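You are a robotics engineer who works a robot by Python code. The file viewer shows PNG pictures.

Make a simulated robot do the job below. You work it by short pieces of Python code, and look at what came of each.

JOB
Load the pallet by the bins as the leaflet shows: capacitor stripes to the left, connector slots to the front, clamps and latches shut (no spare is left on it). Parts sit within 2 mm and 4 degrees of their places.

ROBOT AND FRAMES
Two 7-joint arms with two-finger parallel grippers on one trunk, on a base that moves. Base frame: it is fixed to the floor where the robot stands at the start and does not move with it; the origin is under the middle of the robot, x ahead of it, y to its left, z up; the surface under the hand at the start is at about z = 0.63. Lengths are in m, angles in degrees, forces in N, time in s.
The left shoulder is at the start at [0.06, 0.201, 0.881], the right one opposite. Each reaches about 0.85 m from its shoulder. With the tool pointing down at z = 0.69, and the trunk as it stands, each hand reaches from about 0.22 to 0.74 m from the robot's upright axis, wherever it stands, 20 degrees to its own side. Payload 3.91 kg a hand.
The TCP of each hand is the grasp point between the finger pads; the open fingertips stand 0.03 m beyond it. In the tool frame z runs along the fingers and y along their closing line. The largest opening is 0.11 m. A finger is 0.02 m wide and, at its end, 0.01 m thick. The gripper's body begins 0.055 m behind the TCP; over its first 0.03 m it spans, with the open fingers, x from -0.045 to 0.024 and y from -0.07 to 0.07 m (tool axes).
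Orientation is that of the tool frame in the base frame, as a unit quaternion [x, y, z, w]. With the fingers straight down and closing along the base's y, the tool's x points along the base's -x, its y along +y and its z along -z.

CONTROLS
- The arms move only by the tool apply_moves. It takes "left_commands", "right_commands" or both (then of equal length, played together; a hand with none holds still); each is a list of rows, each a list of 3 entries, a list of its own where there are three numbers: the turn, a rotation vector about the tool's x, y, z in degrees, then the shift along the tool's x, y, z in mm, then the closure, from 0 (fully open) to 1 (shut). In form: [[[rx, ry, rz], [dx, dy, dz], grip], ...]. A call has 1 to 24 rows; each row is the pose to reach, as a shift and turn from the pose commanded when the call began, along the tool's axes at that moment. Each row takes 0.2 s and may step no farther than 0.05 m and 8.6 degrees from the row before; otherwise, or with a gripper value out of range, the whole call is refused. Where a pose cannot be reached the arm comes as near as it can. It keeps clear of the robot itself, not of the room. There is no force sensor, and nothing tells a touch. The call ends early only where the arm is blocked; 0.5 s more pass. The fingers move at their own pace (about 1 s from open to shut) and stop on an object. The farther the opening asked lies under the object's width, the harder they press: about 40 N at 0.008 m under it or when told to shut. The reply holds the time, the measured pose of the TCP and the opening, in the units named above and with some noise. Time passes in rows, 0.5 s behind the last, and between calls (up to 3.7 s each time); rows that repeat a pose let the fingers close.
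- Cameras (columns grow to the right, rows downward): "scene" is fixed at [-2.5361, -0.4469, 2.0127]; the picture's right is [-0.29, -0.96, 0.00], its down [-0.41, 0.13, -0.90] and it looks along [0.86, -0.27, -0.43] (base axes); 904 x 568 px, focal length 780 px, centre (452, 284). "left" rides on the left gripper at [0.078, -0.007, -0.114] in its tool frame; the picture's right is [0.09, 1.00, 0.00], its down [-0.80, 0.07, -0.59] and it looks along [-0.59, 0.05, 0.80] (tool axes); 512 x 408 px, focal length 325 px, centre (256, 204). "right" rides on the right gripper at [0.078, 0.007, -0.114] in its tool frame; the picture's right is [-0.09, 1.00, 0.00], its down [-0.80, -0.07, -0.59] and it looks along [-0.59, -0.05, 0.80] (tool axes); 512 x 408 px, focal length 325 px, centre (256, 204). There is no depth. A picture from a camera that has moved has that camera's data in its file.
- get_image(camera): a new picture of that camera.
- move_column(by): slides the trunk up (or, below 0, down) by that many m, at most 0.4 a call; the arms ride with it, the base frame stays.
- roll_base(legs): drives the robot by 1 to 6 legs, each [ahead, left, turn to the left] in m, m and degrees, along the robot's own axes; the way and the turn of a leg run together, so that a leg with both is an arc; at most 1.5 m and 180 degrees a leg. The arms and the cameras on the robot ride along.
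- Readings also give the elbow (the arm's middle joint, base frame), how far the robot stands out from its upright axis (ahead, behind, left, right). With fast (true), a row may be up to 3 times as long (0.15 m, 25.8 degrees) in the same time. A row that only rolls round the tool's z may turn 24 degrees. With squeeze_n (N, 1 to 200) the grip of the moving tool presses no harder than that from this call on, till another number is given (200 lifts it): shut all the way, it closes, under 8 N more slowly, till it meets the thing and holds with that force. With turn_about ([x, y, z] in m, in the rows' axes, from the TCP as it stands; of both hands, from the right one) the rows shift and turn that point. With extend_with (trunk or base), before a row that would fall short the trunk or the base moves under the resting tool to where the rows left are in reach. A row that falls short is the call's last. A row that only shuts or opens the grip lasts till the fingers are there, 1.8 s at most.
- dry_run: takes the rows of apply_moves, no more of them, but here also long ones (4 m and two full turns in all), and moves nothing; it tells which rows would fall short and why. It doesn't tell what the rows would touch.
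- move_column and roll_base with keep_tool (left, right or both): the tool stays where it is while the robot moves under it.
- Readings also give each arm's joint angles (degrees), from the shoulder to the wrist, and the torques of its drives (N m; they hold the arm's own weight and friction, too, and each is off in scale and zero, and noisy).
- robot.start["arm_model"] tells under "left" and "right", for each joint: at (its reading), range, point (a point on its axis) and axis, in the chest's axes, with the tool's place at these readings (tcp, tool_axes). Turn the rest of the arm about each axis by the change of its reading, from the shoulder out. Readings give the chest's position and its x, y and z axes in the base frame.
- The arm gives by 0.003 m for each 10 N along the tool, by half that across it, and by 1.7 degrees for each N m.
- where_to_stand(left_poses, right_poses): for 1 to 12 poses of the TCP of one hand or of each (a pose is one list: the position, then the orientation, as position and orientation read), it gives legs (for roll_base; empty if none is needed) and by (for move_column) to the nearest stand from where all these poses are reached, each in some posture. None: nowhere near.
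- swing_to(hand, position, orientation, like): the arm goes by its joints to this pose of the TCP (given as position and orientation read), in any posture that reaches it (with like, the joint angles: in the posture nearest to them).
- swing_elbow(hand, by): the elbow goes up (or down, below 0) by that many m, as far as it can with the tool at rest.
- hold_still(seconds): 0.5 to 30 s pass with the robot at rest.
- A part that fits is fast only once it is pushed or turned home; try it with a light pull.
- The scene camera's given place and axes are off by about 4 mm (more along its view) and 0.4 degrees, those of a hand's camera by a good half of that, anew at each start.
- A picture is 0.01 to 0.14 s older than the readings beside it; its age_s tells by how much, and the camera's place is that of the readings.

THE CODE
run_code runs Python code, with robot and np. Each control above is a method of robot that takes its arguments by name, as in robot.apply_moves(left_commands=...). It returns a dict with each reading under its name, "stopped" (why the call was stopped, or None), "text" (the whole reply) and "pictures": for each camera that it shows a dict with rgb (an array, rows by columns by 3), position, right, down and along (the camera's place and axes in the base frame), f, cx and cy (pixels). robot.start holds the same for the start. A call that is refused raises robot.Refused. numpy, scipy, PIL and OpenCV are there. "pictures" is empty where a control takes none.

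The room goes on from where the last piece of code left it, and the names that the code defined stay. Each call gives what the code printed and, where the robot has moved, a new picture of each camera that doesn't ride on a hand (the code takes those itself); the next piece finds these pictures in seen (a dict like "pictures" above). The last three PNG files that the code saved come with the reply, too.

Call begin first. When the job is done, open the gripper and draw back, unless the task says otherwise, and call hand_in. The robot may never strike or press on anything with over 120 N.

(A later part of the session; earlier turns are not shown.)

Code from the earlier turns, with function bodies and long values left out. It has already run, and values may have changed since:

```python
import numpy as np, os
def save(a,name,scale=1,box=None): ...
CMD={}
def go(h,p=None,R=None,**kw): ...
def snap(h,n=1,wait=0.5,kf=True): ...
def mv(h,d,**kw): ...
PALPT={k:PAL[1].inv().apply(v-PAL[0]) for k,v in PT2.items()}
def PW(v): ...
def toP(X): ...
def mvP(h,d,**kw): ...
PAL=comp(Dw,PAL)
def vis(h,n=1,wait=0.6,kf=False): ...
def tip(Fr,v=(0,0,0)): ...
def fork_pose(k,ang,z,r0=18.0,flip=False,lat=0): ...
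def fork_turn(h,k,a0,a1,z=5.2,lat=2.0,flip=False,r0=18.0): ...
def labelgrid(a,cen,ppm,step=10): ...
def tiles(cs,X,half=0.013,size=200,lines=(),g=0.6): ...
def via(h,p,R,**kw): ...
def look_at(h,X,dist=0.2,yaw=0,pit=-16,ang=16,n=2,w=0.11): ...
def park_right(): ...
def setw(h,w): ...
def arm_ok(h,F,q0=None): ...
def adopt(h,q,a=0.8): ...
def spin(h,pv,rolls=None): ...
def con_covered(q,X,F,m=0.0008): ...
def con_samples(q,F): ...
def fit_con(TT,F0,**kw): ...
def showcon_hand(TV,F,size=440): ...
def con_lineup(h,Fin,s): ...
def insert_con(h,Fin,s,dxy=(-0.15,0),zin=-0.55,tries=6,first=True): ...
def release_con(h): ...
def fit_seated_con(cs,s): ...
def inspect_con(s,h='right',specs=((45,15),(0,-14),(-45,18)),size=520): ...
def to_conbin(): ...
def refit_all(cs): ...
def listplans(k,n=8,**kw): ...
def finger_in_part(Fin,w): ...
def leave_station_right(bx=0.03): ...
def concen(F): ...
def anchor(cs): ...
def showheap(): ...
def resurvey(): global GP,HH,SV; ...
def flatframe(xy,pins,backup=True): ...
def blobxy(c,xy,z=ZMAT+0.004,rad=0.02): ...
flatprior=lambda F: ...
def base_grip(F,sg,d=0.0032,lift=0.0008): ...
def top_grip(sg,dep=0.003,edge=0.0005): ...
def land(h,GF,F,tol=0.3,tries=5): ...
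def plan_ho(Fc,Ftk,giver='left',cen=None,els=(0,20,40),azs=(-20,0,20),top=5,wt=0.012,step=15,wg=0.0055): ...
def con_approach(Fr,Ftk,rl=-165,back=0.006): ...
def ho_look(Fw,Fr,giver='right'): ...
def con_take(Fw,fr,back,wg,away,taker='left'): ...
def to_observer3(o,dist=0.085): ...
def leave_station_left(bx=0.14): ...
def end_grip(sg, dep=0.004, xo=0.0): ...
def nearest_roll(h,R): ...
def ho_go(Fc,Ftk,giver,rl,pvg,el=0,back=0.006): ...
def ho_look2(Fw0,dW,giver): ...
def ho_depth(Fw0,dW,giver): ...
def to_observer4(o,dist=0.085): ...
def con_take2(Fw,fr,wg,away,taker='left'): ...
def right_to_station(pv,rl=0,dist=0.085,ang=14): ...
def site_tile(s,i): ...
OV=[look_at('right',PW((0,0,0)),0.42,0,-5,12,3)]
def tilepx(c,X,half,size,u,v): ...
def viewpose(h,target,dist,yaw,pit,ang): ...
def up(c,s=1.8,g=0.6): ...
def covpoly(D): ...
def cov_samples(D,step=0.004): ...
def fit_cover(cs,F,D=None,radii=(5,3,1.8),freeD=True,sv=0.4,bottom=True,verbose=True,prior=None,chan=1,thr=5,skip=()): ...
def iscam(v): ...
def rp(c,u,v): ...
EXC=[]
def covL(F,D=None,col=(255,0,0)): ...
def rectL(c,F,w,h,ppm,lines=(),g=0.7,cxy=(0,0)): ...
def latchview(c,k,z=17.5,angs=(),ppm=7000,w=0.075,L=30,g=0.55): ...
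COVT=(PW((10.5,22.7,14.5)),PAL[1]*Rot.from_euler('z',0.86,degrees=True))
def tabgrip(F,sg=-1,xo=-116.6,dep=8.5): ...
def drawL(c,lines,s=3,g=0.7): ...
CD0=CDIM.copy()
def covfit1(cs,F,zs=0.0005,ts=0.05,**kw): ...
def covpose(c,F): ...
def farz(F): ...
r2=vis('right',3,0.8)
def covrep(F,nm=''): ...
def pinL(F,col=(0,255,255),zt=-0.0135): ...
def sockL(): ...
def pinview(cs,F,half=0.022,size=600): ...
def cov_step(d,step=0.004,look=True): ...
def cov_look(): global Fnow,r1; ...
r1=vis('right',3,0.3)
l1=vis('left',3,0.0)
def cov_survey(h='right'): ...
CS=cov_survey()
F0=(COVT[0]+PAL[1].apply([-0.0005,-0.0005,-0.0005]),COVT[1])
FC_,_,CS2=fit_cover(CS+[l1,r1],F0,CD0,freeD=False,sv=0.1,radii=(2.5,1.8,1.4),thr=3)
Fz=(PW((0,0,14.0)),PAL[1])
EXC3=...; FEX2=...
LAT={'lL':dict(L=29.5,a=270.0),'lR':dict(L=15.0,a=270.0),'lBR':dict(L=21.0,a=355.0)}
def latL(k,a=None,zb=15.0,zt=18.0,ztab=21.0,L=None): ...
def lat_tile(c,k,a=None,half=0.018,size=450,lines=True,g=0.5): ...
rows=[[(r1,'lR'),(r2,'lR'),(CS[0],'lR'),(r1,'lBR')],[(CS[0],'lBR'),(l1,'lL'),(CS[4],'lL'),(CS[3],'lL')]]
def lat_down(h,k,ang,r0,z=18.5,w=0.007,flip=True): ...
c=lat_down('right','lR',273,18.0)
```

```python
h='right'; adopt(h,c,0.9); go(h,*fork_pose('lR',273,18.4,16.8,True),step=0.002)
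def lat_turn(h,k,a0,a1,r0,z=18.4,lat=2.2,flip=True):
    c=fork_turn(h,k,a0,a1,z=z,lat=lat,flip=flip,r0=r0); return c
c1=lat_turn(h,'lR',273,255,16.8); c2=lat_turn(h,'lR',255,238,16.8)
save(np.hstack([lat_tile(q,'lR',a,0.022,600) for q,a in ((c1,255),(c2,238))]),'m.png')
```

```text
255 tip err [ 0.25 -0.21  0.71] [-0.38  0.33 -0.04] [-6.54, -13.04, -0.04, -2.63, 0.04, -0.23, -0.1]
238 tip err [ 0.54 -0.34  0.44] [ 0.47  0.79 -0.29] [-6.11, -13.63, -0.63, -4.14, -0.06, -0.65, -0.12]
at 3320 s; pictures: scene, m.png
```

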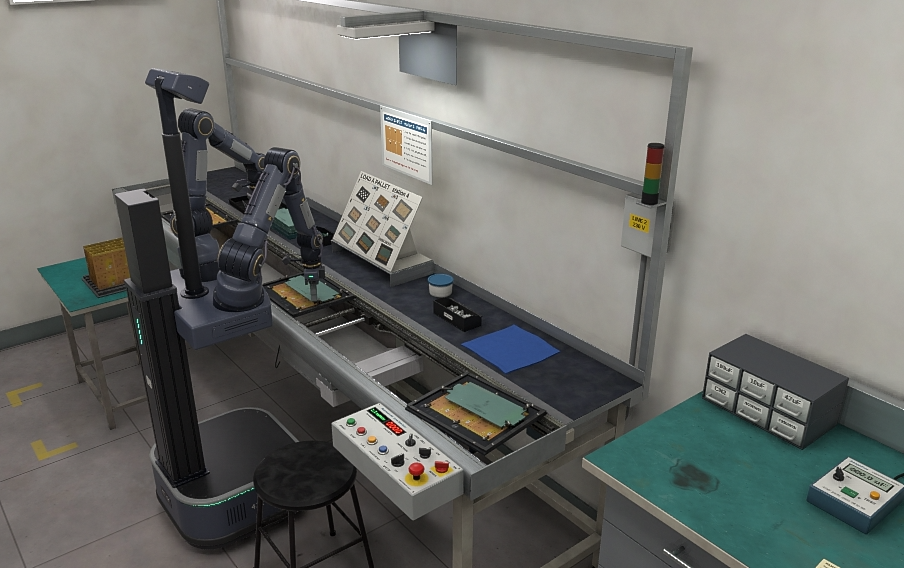

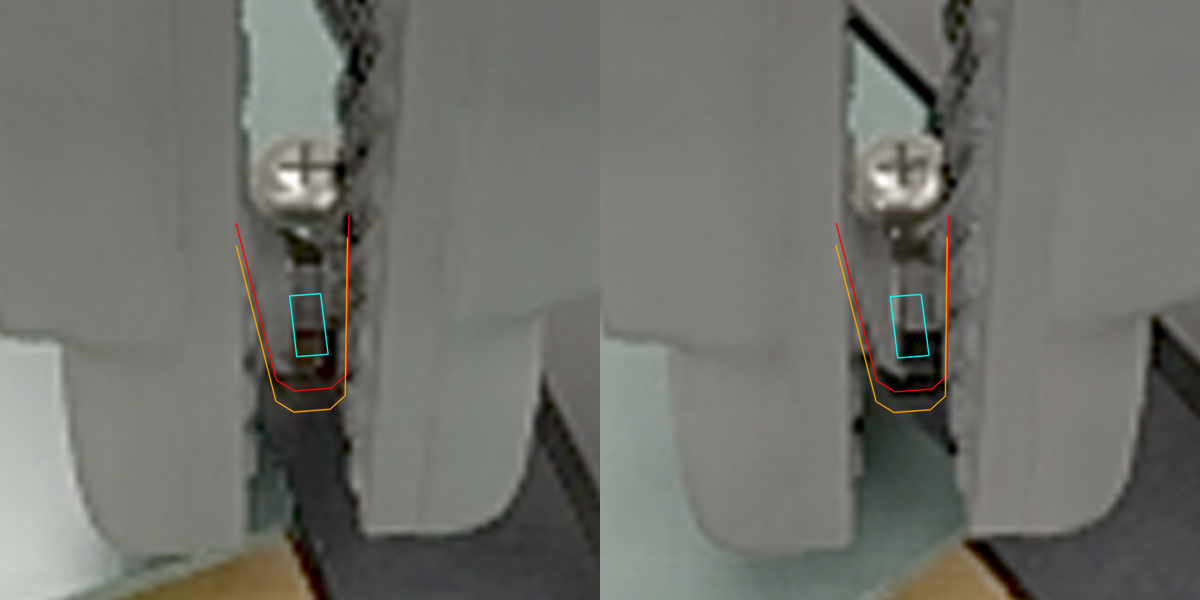

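```python
c3=lat_turn(h,'lR',238,228,16.8); save(np.hstack([lat_tile(c3,'lR',228,0.022,600,l) for l in (True,False)]),'m.png')
```

```text
228 tip err [ 1.07 -0.    0.17] [ 0.73  0.74 -0.07] [-5.95, -13.68, -0.87, -3.5, -0.05, -0.45, -0.09]
at 3321 s; pictures: scene, m.png
```

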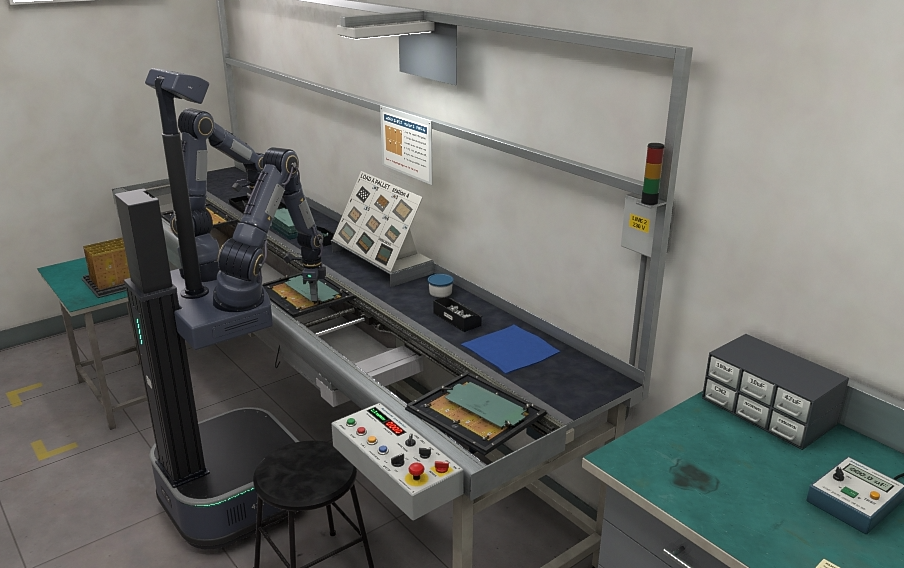

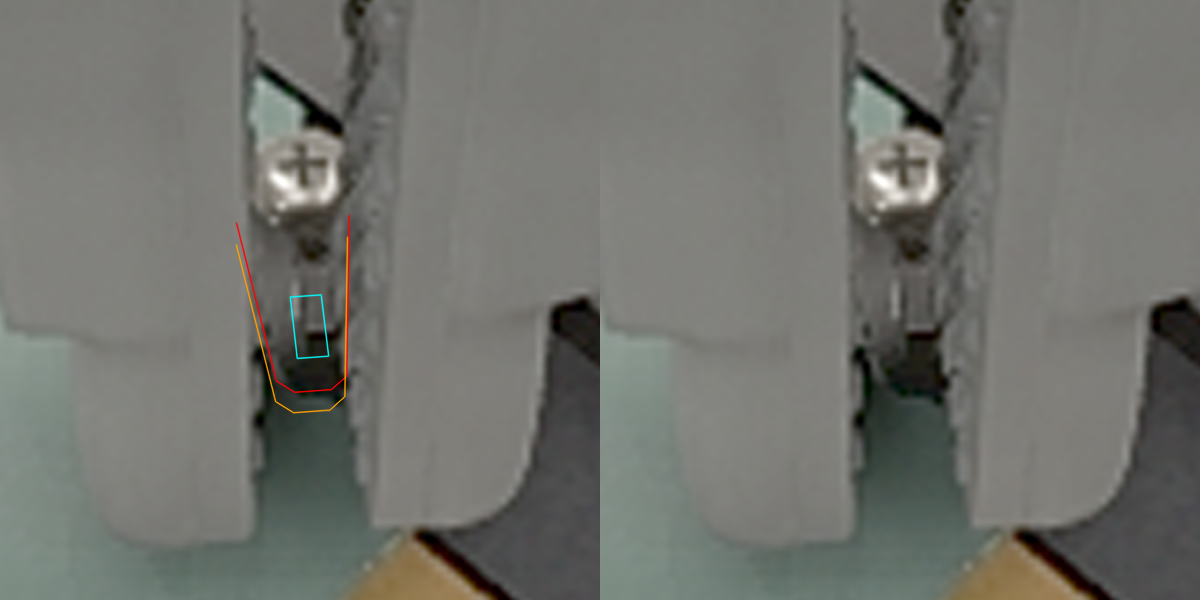

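```python
c4=lat_turn(h,'lR',228,205,16.8); c5=lat_turn(h,'lR',205,190,16.8); c6=lat_turn(h,'lR',190,181,16.8)
a=np.hstack([lat_tile(q,'lR',an,0.022,500) for q,an in ((c4,205),(c5,190),(c6,181))])
def lat_off(h,k,a1,r0,z=18.4,flip=True):
    go(h,*fork_pose(k,a1,z,r0,flip,0.0),step=0.001); mvP(h,(0,0,8),step=0.003); mvP(h,(0,0,40),step=0.015); setw(h,0.11)
lat_off(h,'lR',184,16.8)
q=look_at(h,PW((110,-12,15)),0.2,0,-10,16,3)
save(np.vstack([a,np.hstack([latchview(q,'lR',17.7,(185,),10000,0.05,18),latchview(q,'lR',17.7,(),10000,0.05),latchview(q,'lR',21.5,(185,),10000,0.05,18)])]),'m.png')
```

```text
205 tip err [0.13 0.07 0.07] [ 0.18  0.   -0.39] [-5.83, -13.48, -0.99, -2.2, -0.02, 0.11, -0.08]
190 tip err [ 0.6  -0.01  0.32] [ 0.46  0.22 -0.07] [-6.17, -13.93, -1.22, -3.49, -0.02, -0.4, -0.09]
181 tip err [ 0.2  -0.54  0.06] [-0.01  0.55 -0.09] [-5.68, -14.05, -1.42, -3.19, -0.06, -0.33, -0.11]
right width 0.11 None
few matches 3
at 3337 s; pictures: scene, m.png
```

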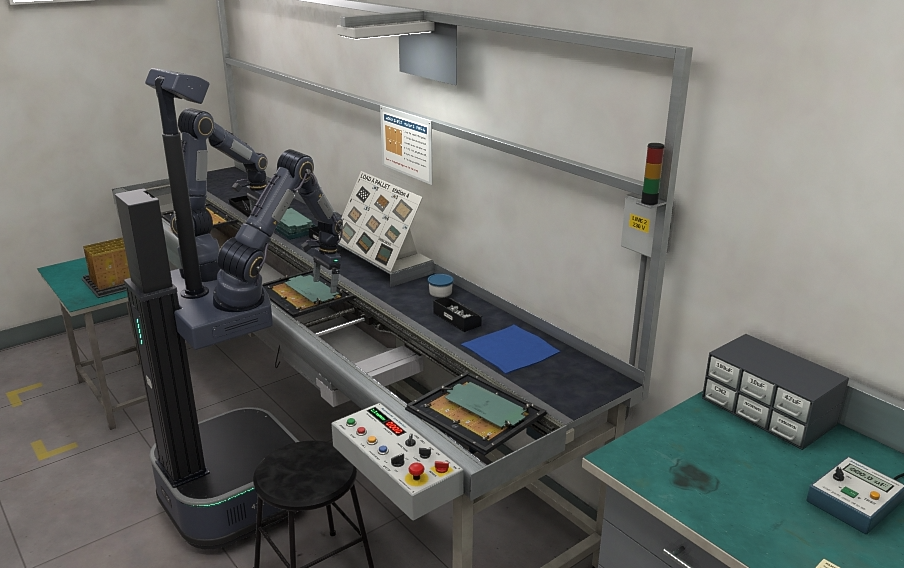

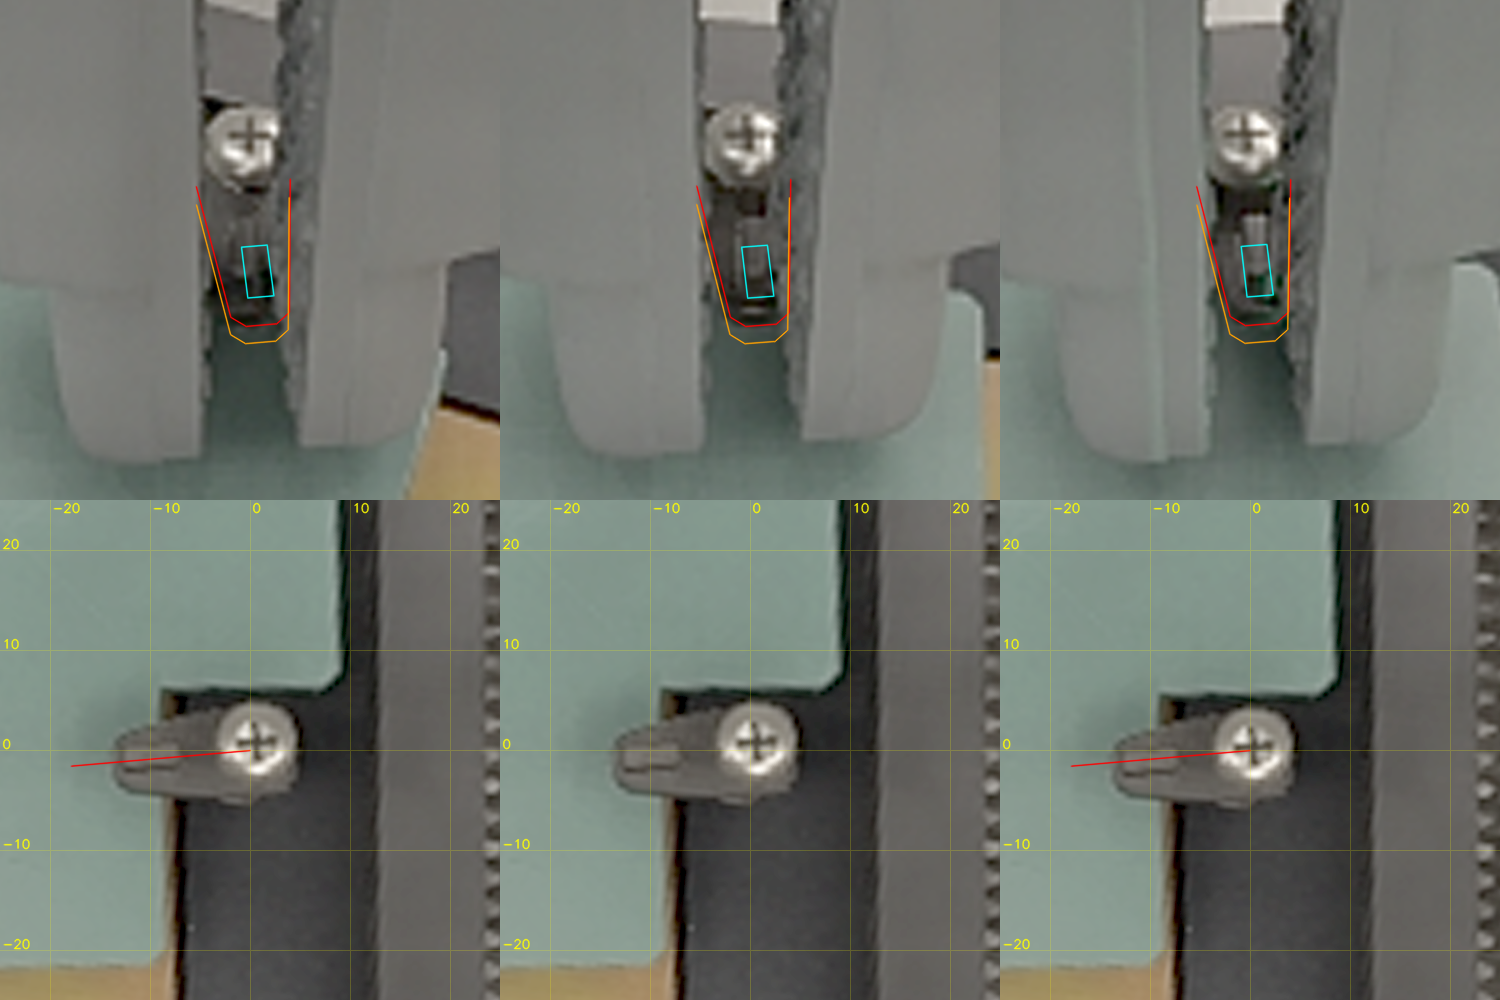

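```python
LAT['lR']['a']=186.0
c=lat_down('right','lBR',350,21.0,z=18.3)
```

```text
right width 0.0073 None
few matches 4
vis-cmd [-0.01 -0.01  0.  ] 0
few matches 3
tip [128.96  86.36  18.3 ] want [128.97  86.39  18.3 ] 0.0069 0
at 3346 s; pictures: scene, m.png
```

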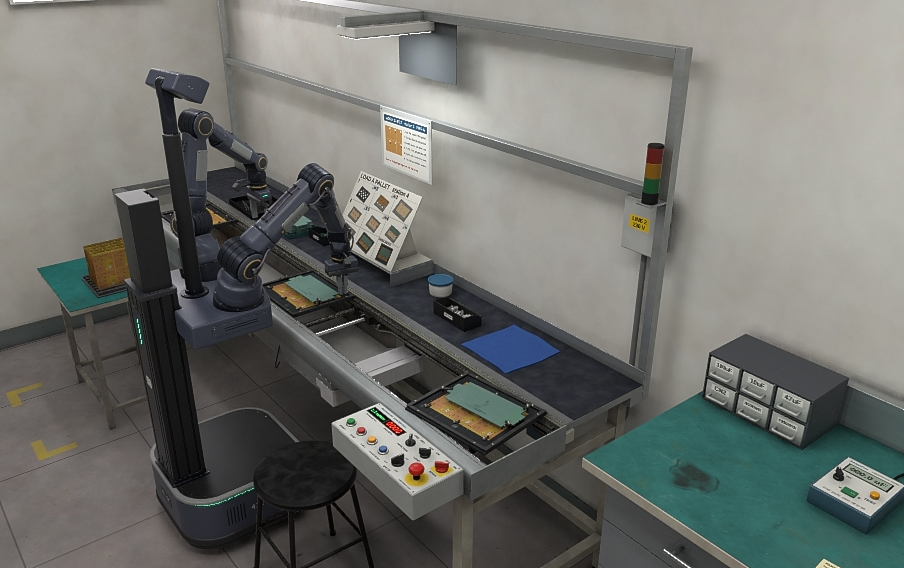

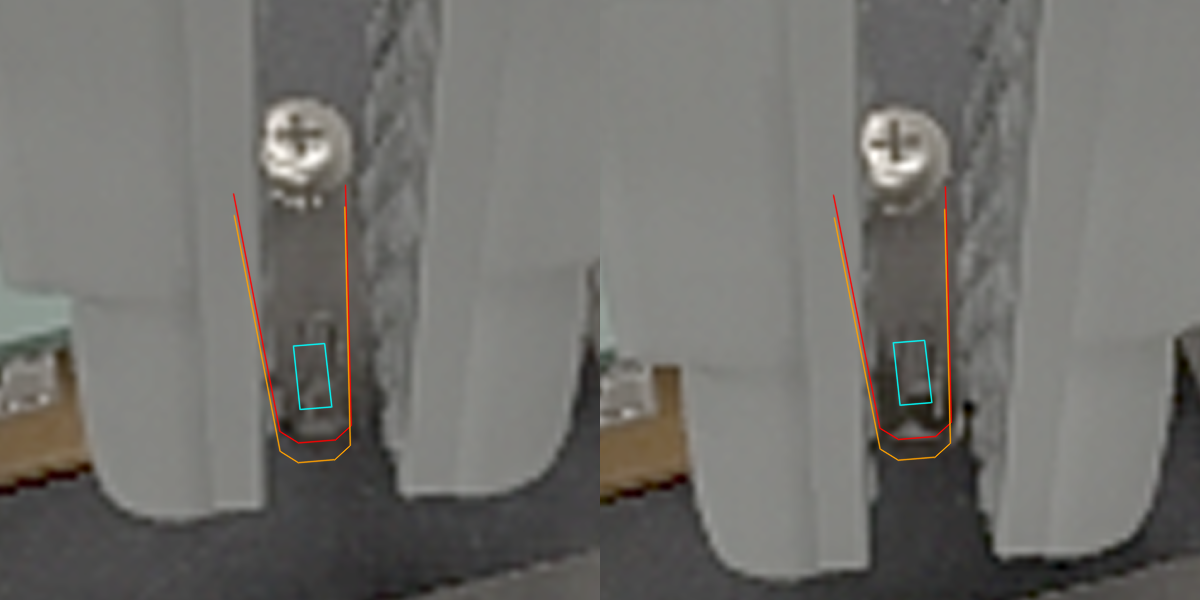

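```python
h='right'; go(h,*fork_pose('lBR',350,18.0,20.0,True),step=0.002)
cs=[(lat_turn(h,'lBR',a0,a1,20.0,z=18.0,lat=2.4),a1) for a0,a1 in ((350,325),(325,312),(312,302))]
save(np.hstack([lat_tile(q,'lBR',an,0.022,550) for q,an in cs]),'m.png')
```

```text
few matches 0
325 tip err [-0.    0.08  0.  ] [-0.14 -0.07 -0.05] [-7.23, -14.71, 0.44, -3.48, 0.01, -0.15, -0.09]
few matches 0
312 tip err [-0.01  0.01  0.  ] [-0.02 -0.02 -0.22] [-7.13, -14.6, 0.31, -3.27, 0.03, -0.03, -0.1]
few matches 0
302 tip err [0.   0.21 0.  ] [-0.38 -0.15  0.01] [-6.79, -14.54, 0.03, -3.66, -0.03, -0.05, -0.09]
at 3354 s; pictures: scene, m.png
```

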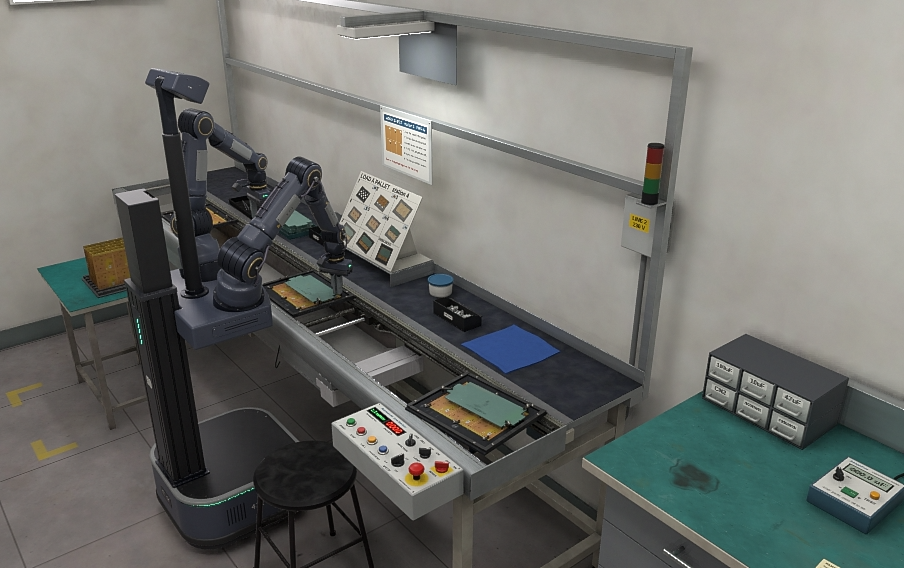

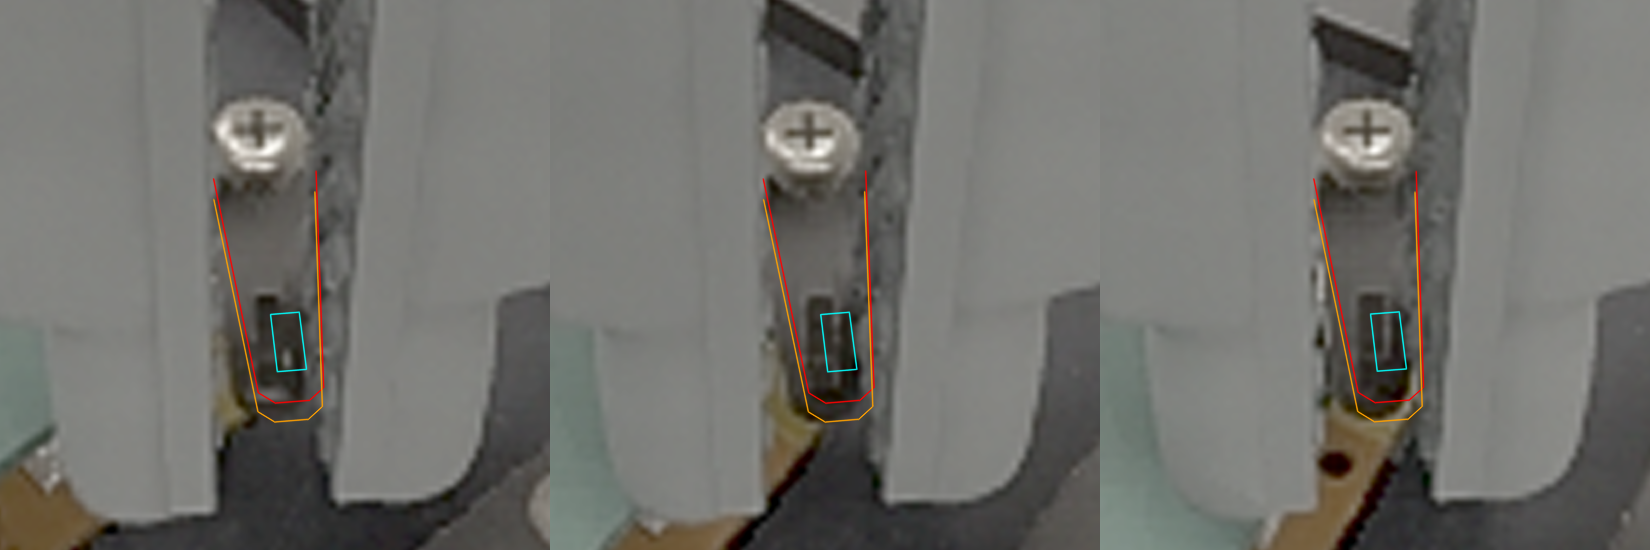

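```python
cs=[(lat_turn(h,'lBR',a0,a1,20.0,z=18.0,lat=2.4),a1) for a0,a1 in ((302,288),(288,277))]
a=np.hstack([lat_tile(q,'lBR',an,0.022,500) for q,an in cs]+[np.zeros((500,500,3),np.uint8)])
lat_off(h,'lBR',275,20.0,z=18.0)
q=look_at(h,PW((105,80,15)),0.2,0,-10,16,3)
save(np.vstack([a,np.hstack([latchview(q,'lBR',17.7,(274,),10000,0.05,24),latchview(q,'lBR',17.7,(),10000,0.05),latchview(q,'lBR',21.5,(274,),10000,0.05,24)])]),'m.png')
```

```text
few matches 0
288 tip err [0.01 0.03 0.  ] [-0.06 -0.    0.07] [-7.31, -15.54, -0.1, -4.37, -0.01, -0.22, -0.1]
few matches 0
277 tip err [0.02 0.06 0.  ] [-0.11 -0.01 -0.16] [-6.6, -16.33, -0.26, -4.55, -0.09, -0.25, -0.12]
right width 0.11 None
few matches 0
at 3364 s; pictures: scene, m.png
```

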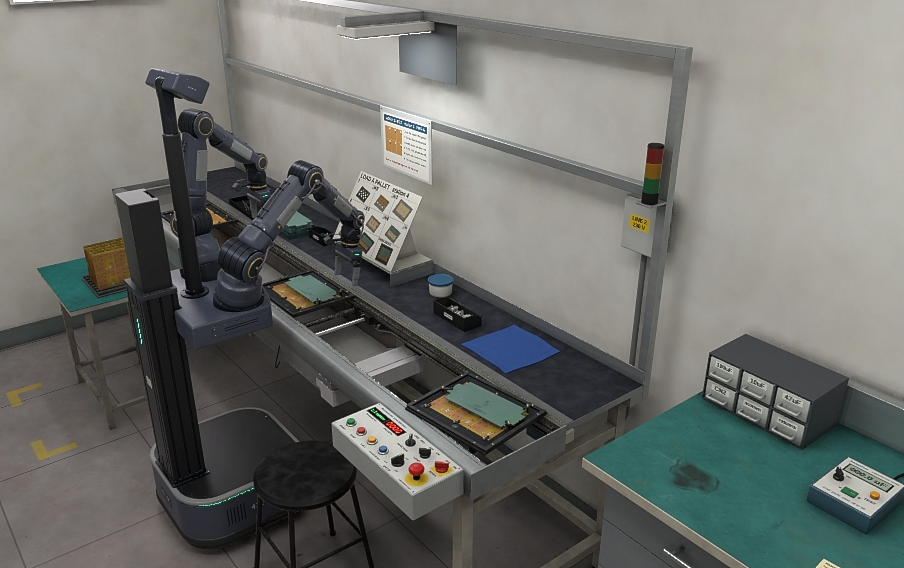

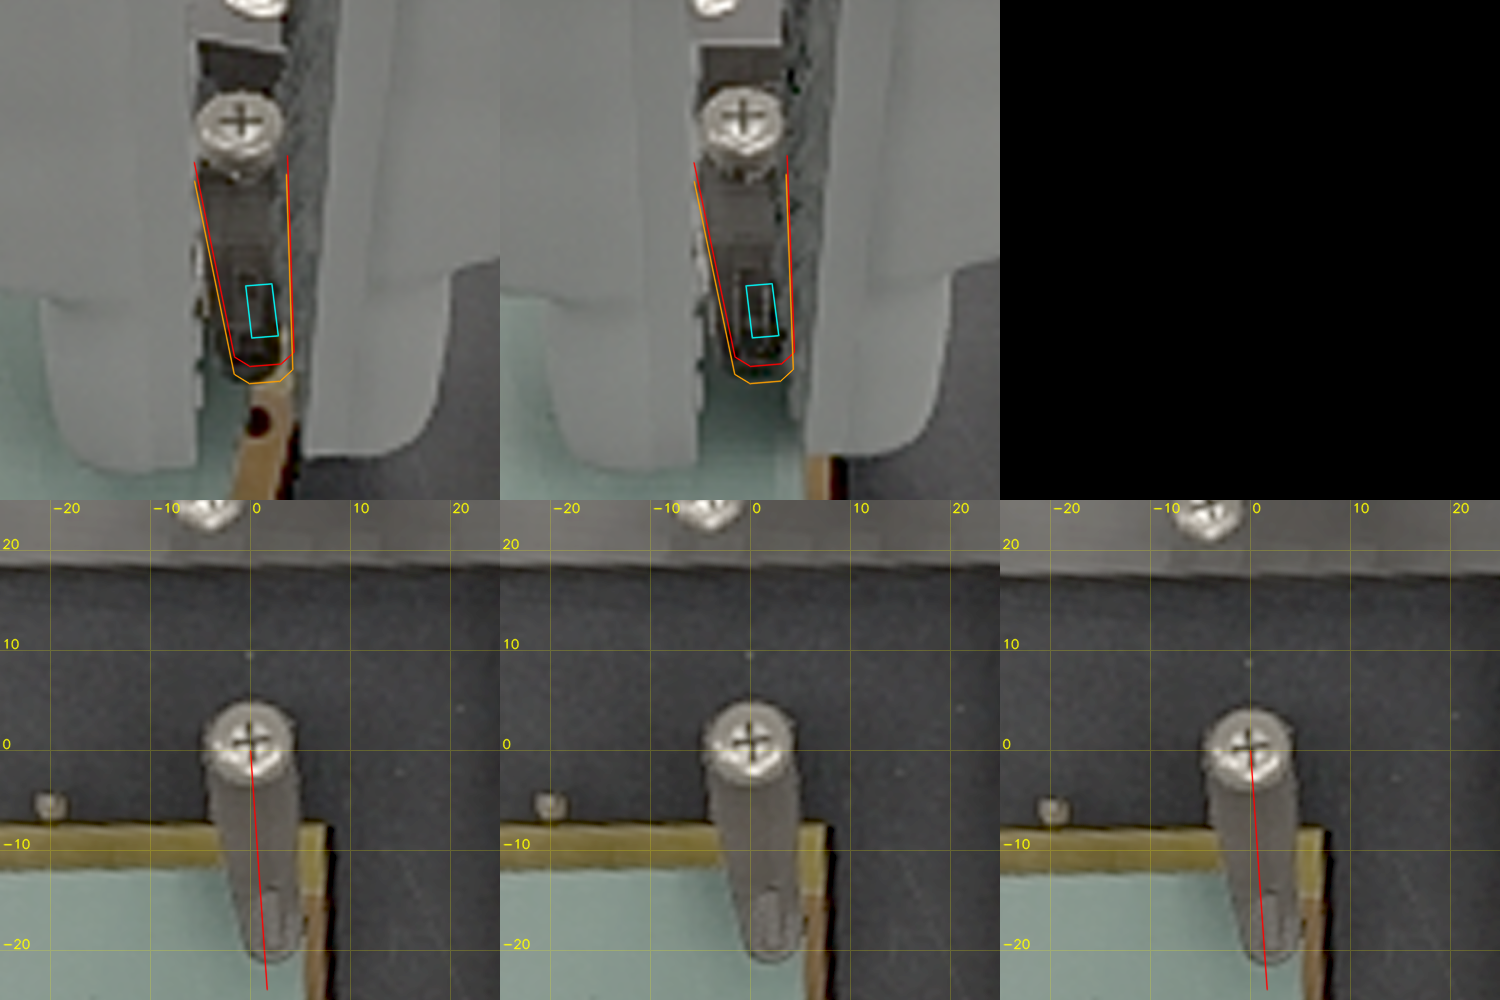

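```python
LAT['lBR']['a']=276.5
park_right(); h='left'
for a_ in (271,330,392): print(a_,arm_ok('left',fork_pose('lL',a_,18.3,27,True)))
c=lat_down('left','lL',271,27.0,z=18.6)
```

```text
271 (np.True_, np.float64(26.925857454141717), array([0.0352, 0.5597, 1.3151]), array([-31.3007,  49.9081, -35.353 , 125.0741,  25.4962,  14.5906, -17.4124]))
330 (np.True_, np.float64(30.15006938068909), array([0.0808, 0.5536, 1.3067]), array([-39.0424,  54.9481, -40.6535, 121.8499,  39.7395,  19.7701,  33.2936]))
392 (np.True_, np.float64(35.722585796355766), array([0.1259, 0.5528, 1.2841]), array([-44.3008,  62.231 , -50.3354, 116.2774,  53.1   ,  29.6456,  84.9697]))
left width 0.0082 None
vis-cmd [ 0.1  -0.26  0.17] 16
tip [-125.38  -34.57   19.12] want [-126.2   -34.49   18.6 ] 0.0082 17
at 3375 s; pictures: scene, m.png
```

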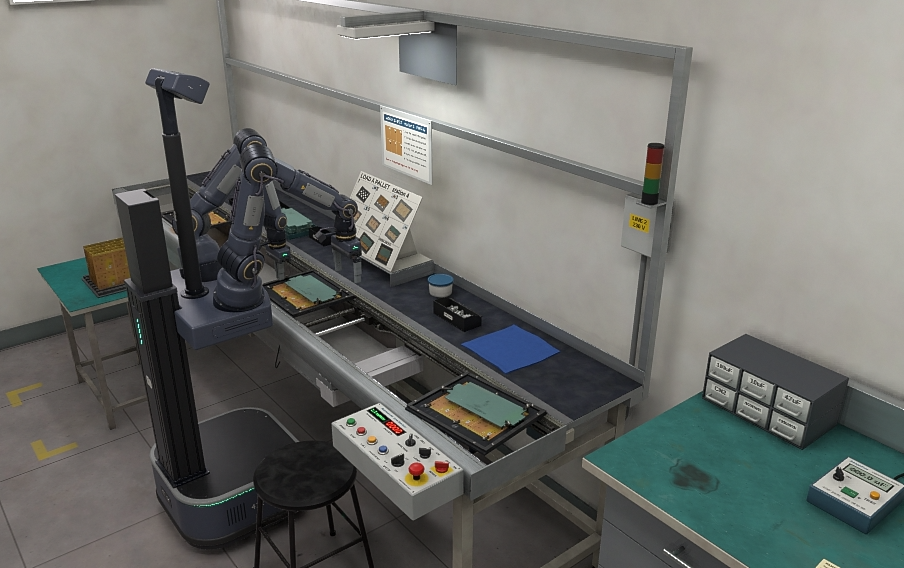

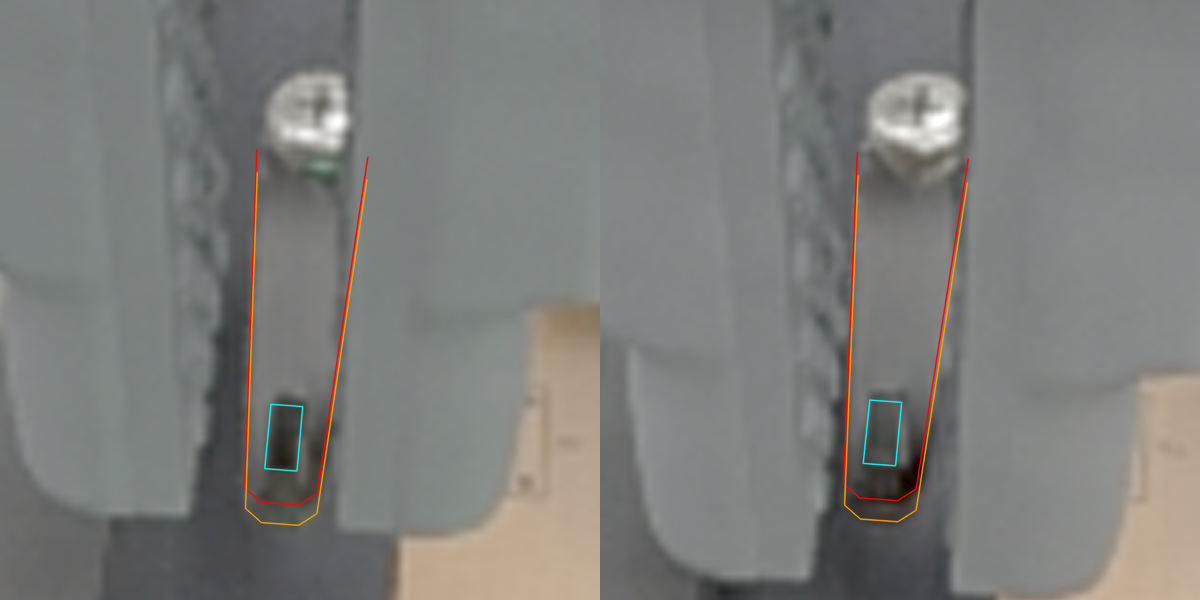

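```python
go(h,*fork_pose('lL',271,18.2,27.0,True),step=0.002)
cs=[(lat_turn(h,'lL',a0,a1,27.0,z=18.2,lat=2.6),a1) for a0,a1 in ((271,285),(285,330),(330,352),(352,363))]
save(np.hstack([lat_tile(q,'lL',an,0.024,450) for q,an in cs]),'m.png')
```

```text
285 tip err [ 0.91 -0.21  1.01] [ 0.02 -0.28  0.02] [-4.23, -10.56, -1.28, -1.27, 0.08, -0.02, -0.05]
330 tip err [ 1.   -0.13  0.22] [-0.16  0.05 -0.11] [-4.06, -10.7, -1.98, -1.04, 0.08, -0.03, -0.02]
352 tip err [ 0.74 -0.1   0.34] [-0.06  0.11 -0.38] [-3.88, -11.26, -2.8, -0.98, 0.06, -0.16, -0.03]
363 tip err [ 0.65 -0.18  0.23] [-0.12  0.18 -0.27] [-4.0, -11.13, -3.04, -1.51, 0.11, -0.08, -0.06]
at 3387 s; pictures: scene, m.png
```

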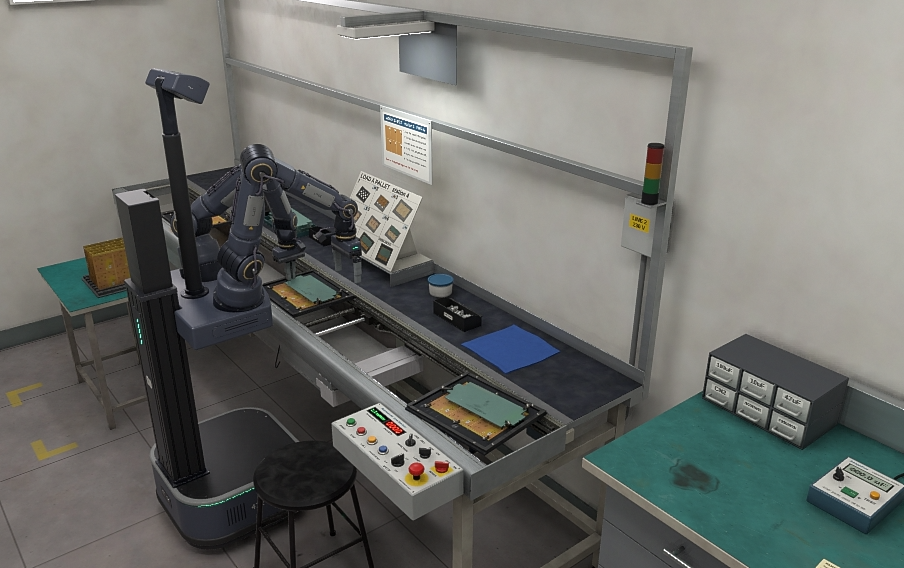

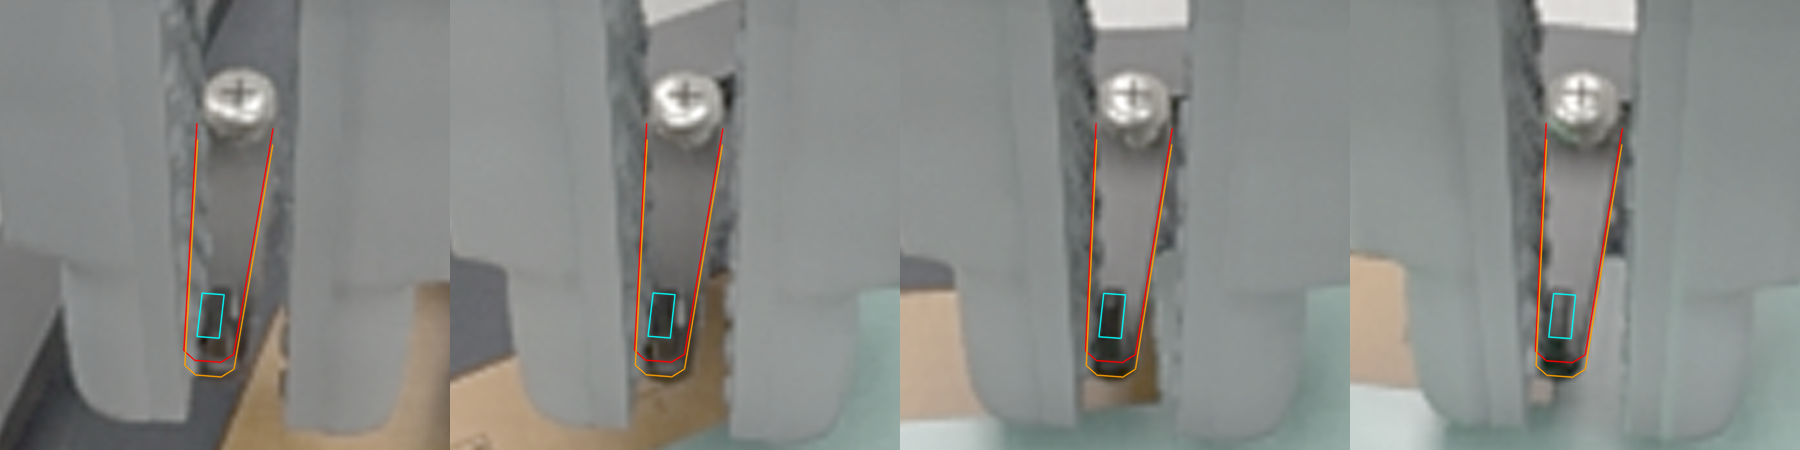

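```python
c=lat_turn(h,'lL',363,380,27.0,z=18.2,lat=2.6)
def latL2(k,a,zt=17.7,ztab=21.5,dz=0):
    L={'lL':29.8,'lR':13.8,'lBR':21.2}[k]; p=PALPT[k][:2]*1e3; a=np.radians(a); u=np.array([np.cos(a),np.sin(a)]); v=np.array([-u[1],u[0]]); P=lambda r,s,z:PW((*(p+u*r+v*s),z+dz))
    out=[(0,4.3),(L-2.5,2.7),(L-0.7,1.8),(L,0),(L-0.7,-1.8),(L-2.5,-2.7),(0,-4.3)]; t=np.linspace(0,2*np.pi,17)
    return [([P(r,s,zt) for r,s in out],(255,0,0)),([P(r,s,ztab) for r,s in ((L-7,1.1),(L-1.5,1.1),(L-1.5,-1.1),(L-7,-1.1),(L-7,1.1))],(0,255,255)),([P(3.9*np.cos(x),3.9*np.sin(x),21.8) for x in t],(255,255,0))]
def lt(c,k,a,dz=0,size=450,half=0.02,lines=True):
    aa=np.radians(a); X=PW((*(PALPT[k][:2]*1e3+0.4*LAT[k]['L']*np.array([np.cos(aa),np.sin(aa)])),18)); return tiles([c],X,half,size,latL2(k,a,dz=dz) if lines else (),g=0.5)
save(np.vstack([np.hstack([lt(EXC3[3],'lL',a) for a in (30,33,36)]+[lt(EXC3[3],'lL',33,lines=False)]),
 np.hstack([lt(EXC3[2],'lR',a,half=0.016) for a in (178,183,188)]+[lt(EXC3[2],'lR',183,half=0.016,lines=False)]),
 np.hstack([lt(EXC3[2],'lBR',a,half=0.018) for a in (269,274,279)]+[lt(EXC3[2],'lBR',274,half=0.018,lines=False)])]),'m.png')
```

```text
380 tip err [ 0.81 -0.06  0.12] [ 0.09  0.25 -0.35] [-3.82, -11.01, -3.12, -1.05, -0.04, -0.13, -0.09]
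at 3389 s; pictures: scene, m.png
```

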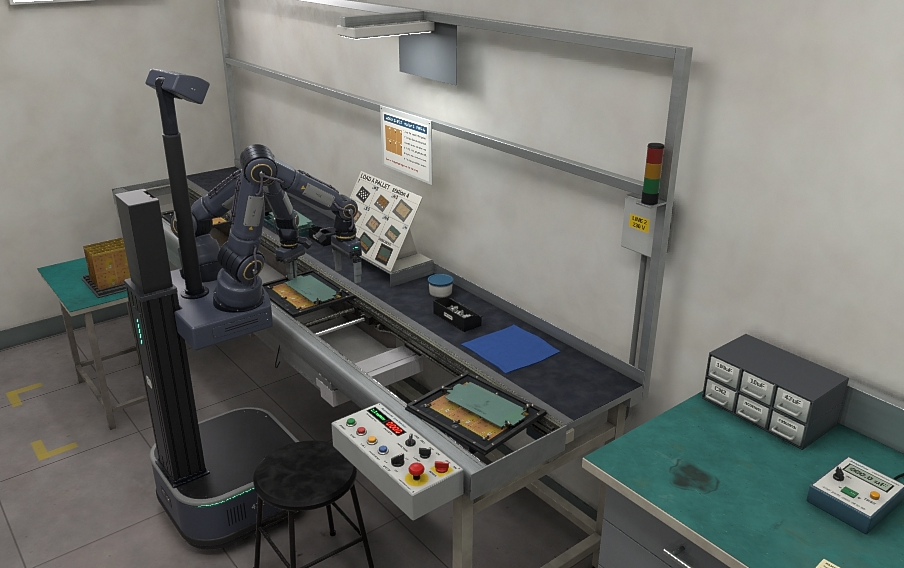

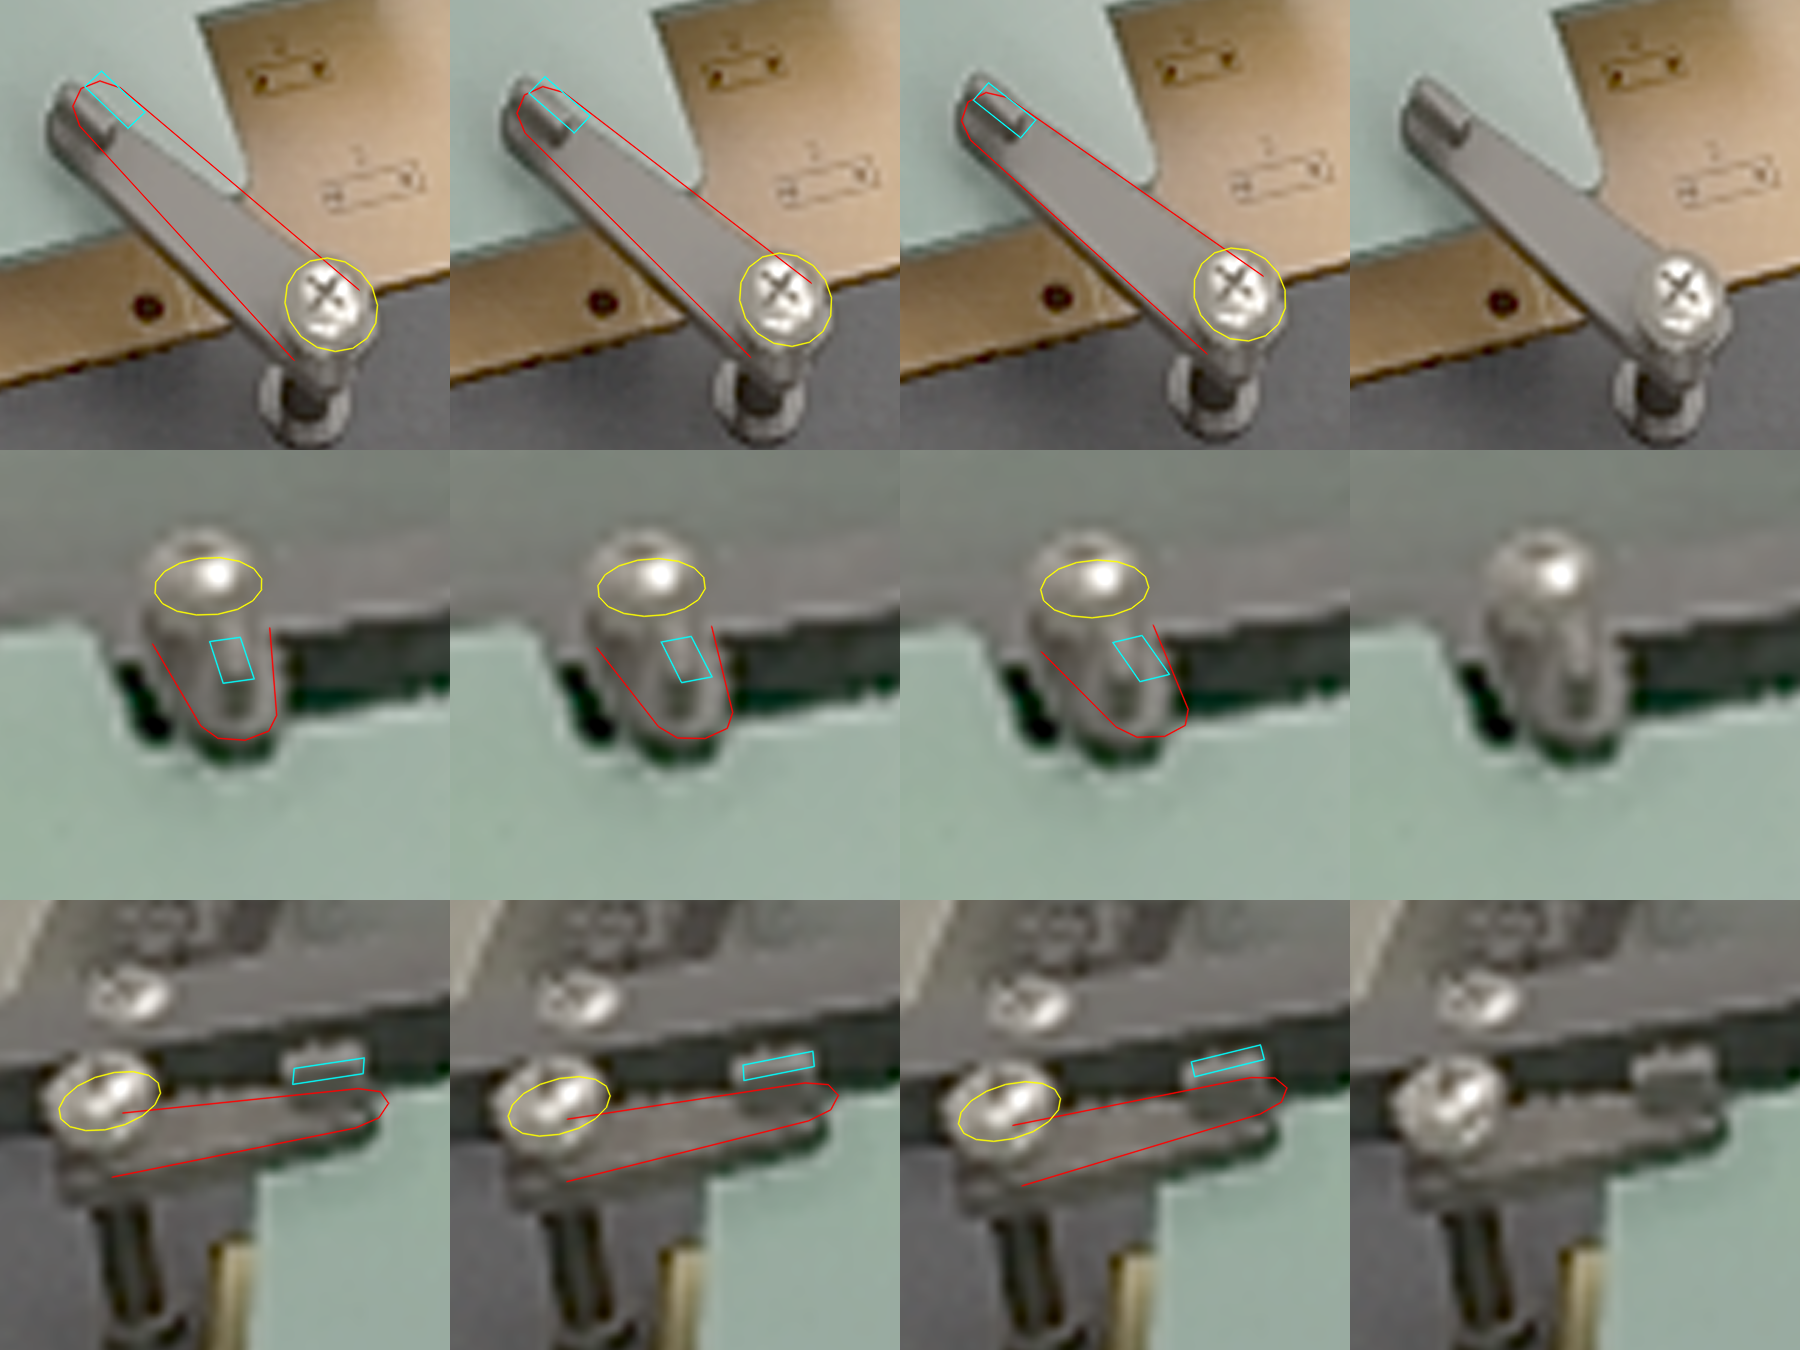

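```python
c=lat_turn(h,'lL',380,395,27.0,z=18.2,lat=2.6); a=lt(c,'lL',35,size=500,half=0.025)
lat_off(h,'lL',395,27.0,z=18.2); mv(h,(0,0,0.03)); 
q=look_at(h,PW((-105,-10,10)),0.24,0,-8,20,3); LQ=q
save(np.hstack([a,latchview(q,'lL',17.7,(35,),7000,0.0715,32),lt(q,'lL',35,size=500,half=0.025)]),'m.png')
def ct(c,k,a,size=420):
    p=PALPT[k][:2]*1e3; a=np.radians(a); u=np.array([np.cos(a),np.sin(a)]); v=np.array([-u[1],u[0]]); P=lambda r,s,z:PW((*(p+u*r+v*s),z)); L=17.5
    out=[(0,4.3),(L-2.5,2.7),(L-0.7,1.8),(L,0),(L-0.7,-1.8),(L-2.5,-2.7),(0,-4.3)]; t=np.linspace(0,2*np.pi,17)
    return tiles([c],P(7,0,4),0.017,size,[([P(r,s,3.2) for r,s in out],(255,0,0)),([P(3.9*np.cos(x),3.9*np.sin(x),7.3) for x in t],(255,255,0))],g=0.5)
save(np.vstack([np.hstack([ct(EXC3[3],'cFL',63),ct(EXC3[3],'cFM',55),ct(EXC3[2],'cFR',73),ct(EXC3[1],'cB',253)]),np.hstack([ct(CS[2],'cFL',63),ct(CS[2],'cFM',55),ct(CS[2],'cFR',73),ct(OV[0],'cB',253)])]),'m2.png')
```

```text
395 tip err [ 0.73 -0.3  -0.07] [ 0.25 -0.   -0.09] [-4.05, -11.73, -3.54, -0.76, 0.07, 0.0, -0.07]
left width 0.1101 None
at 3402 s; pictures: scene, m.png, m2.png
```

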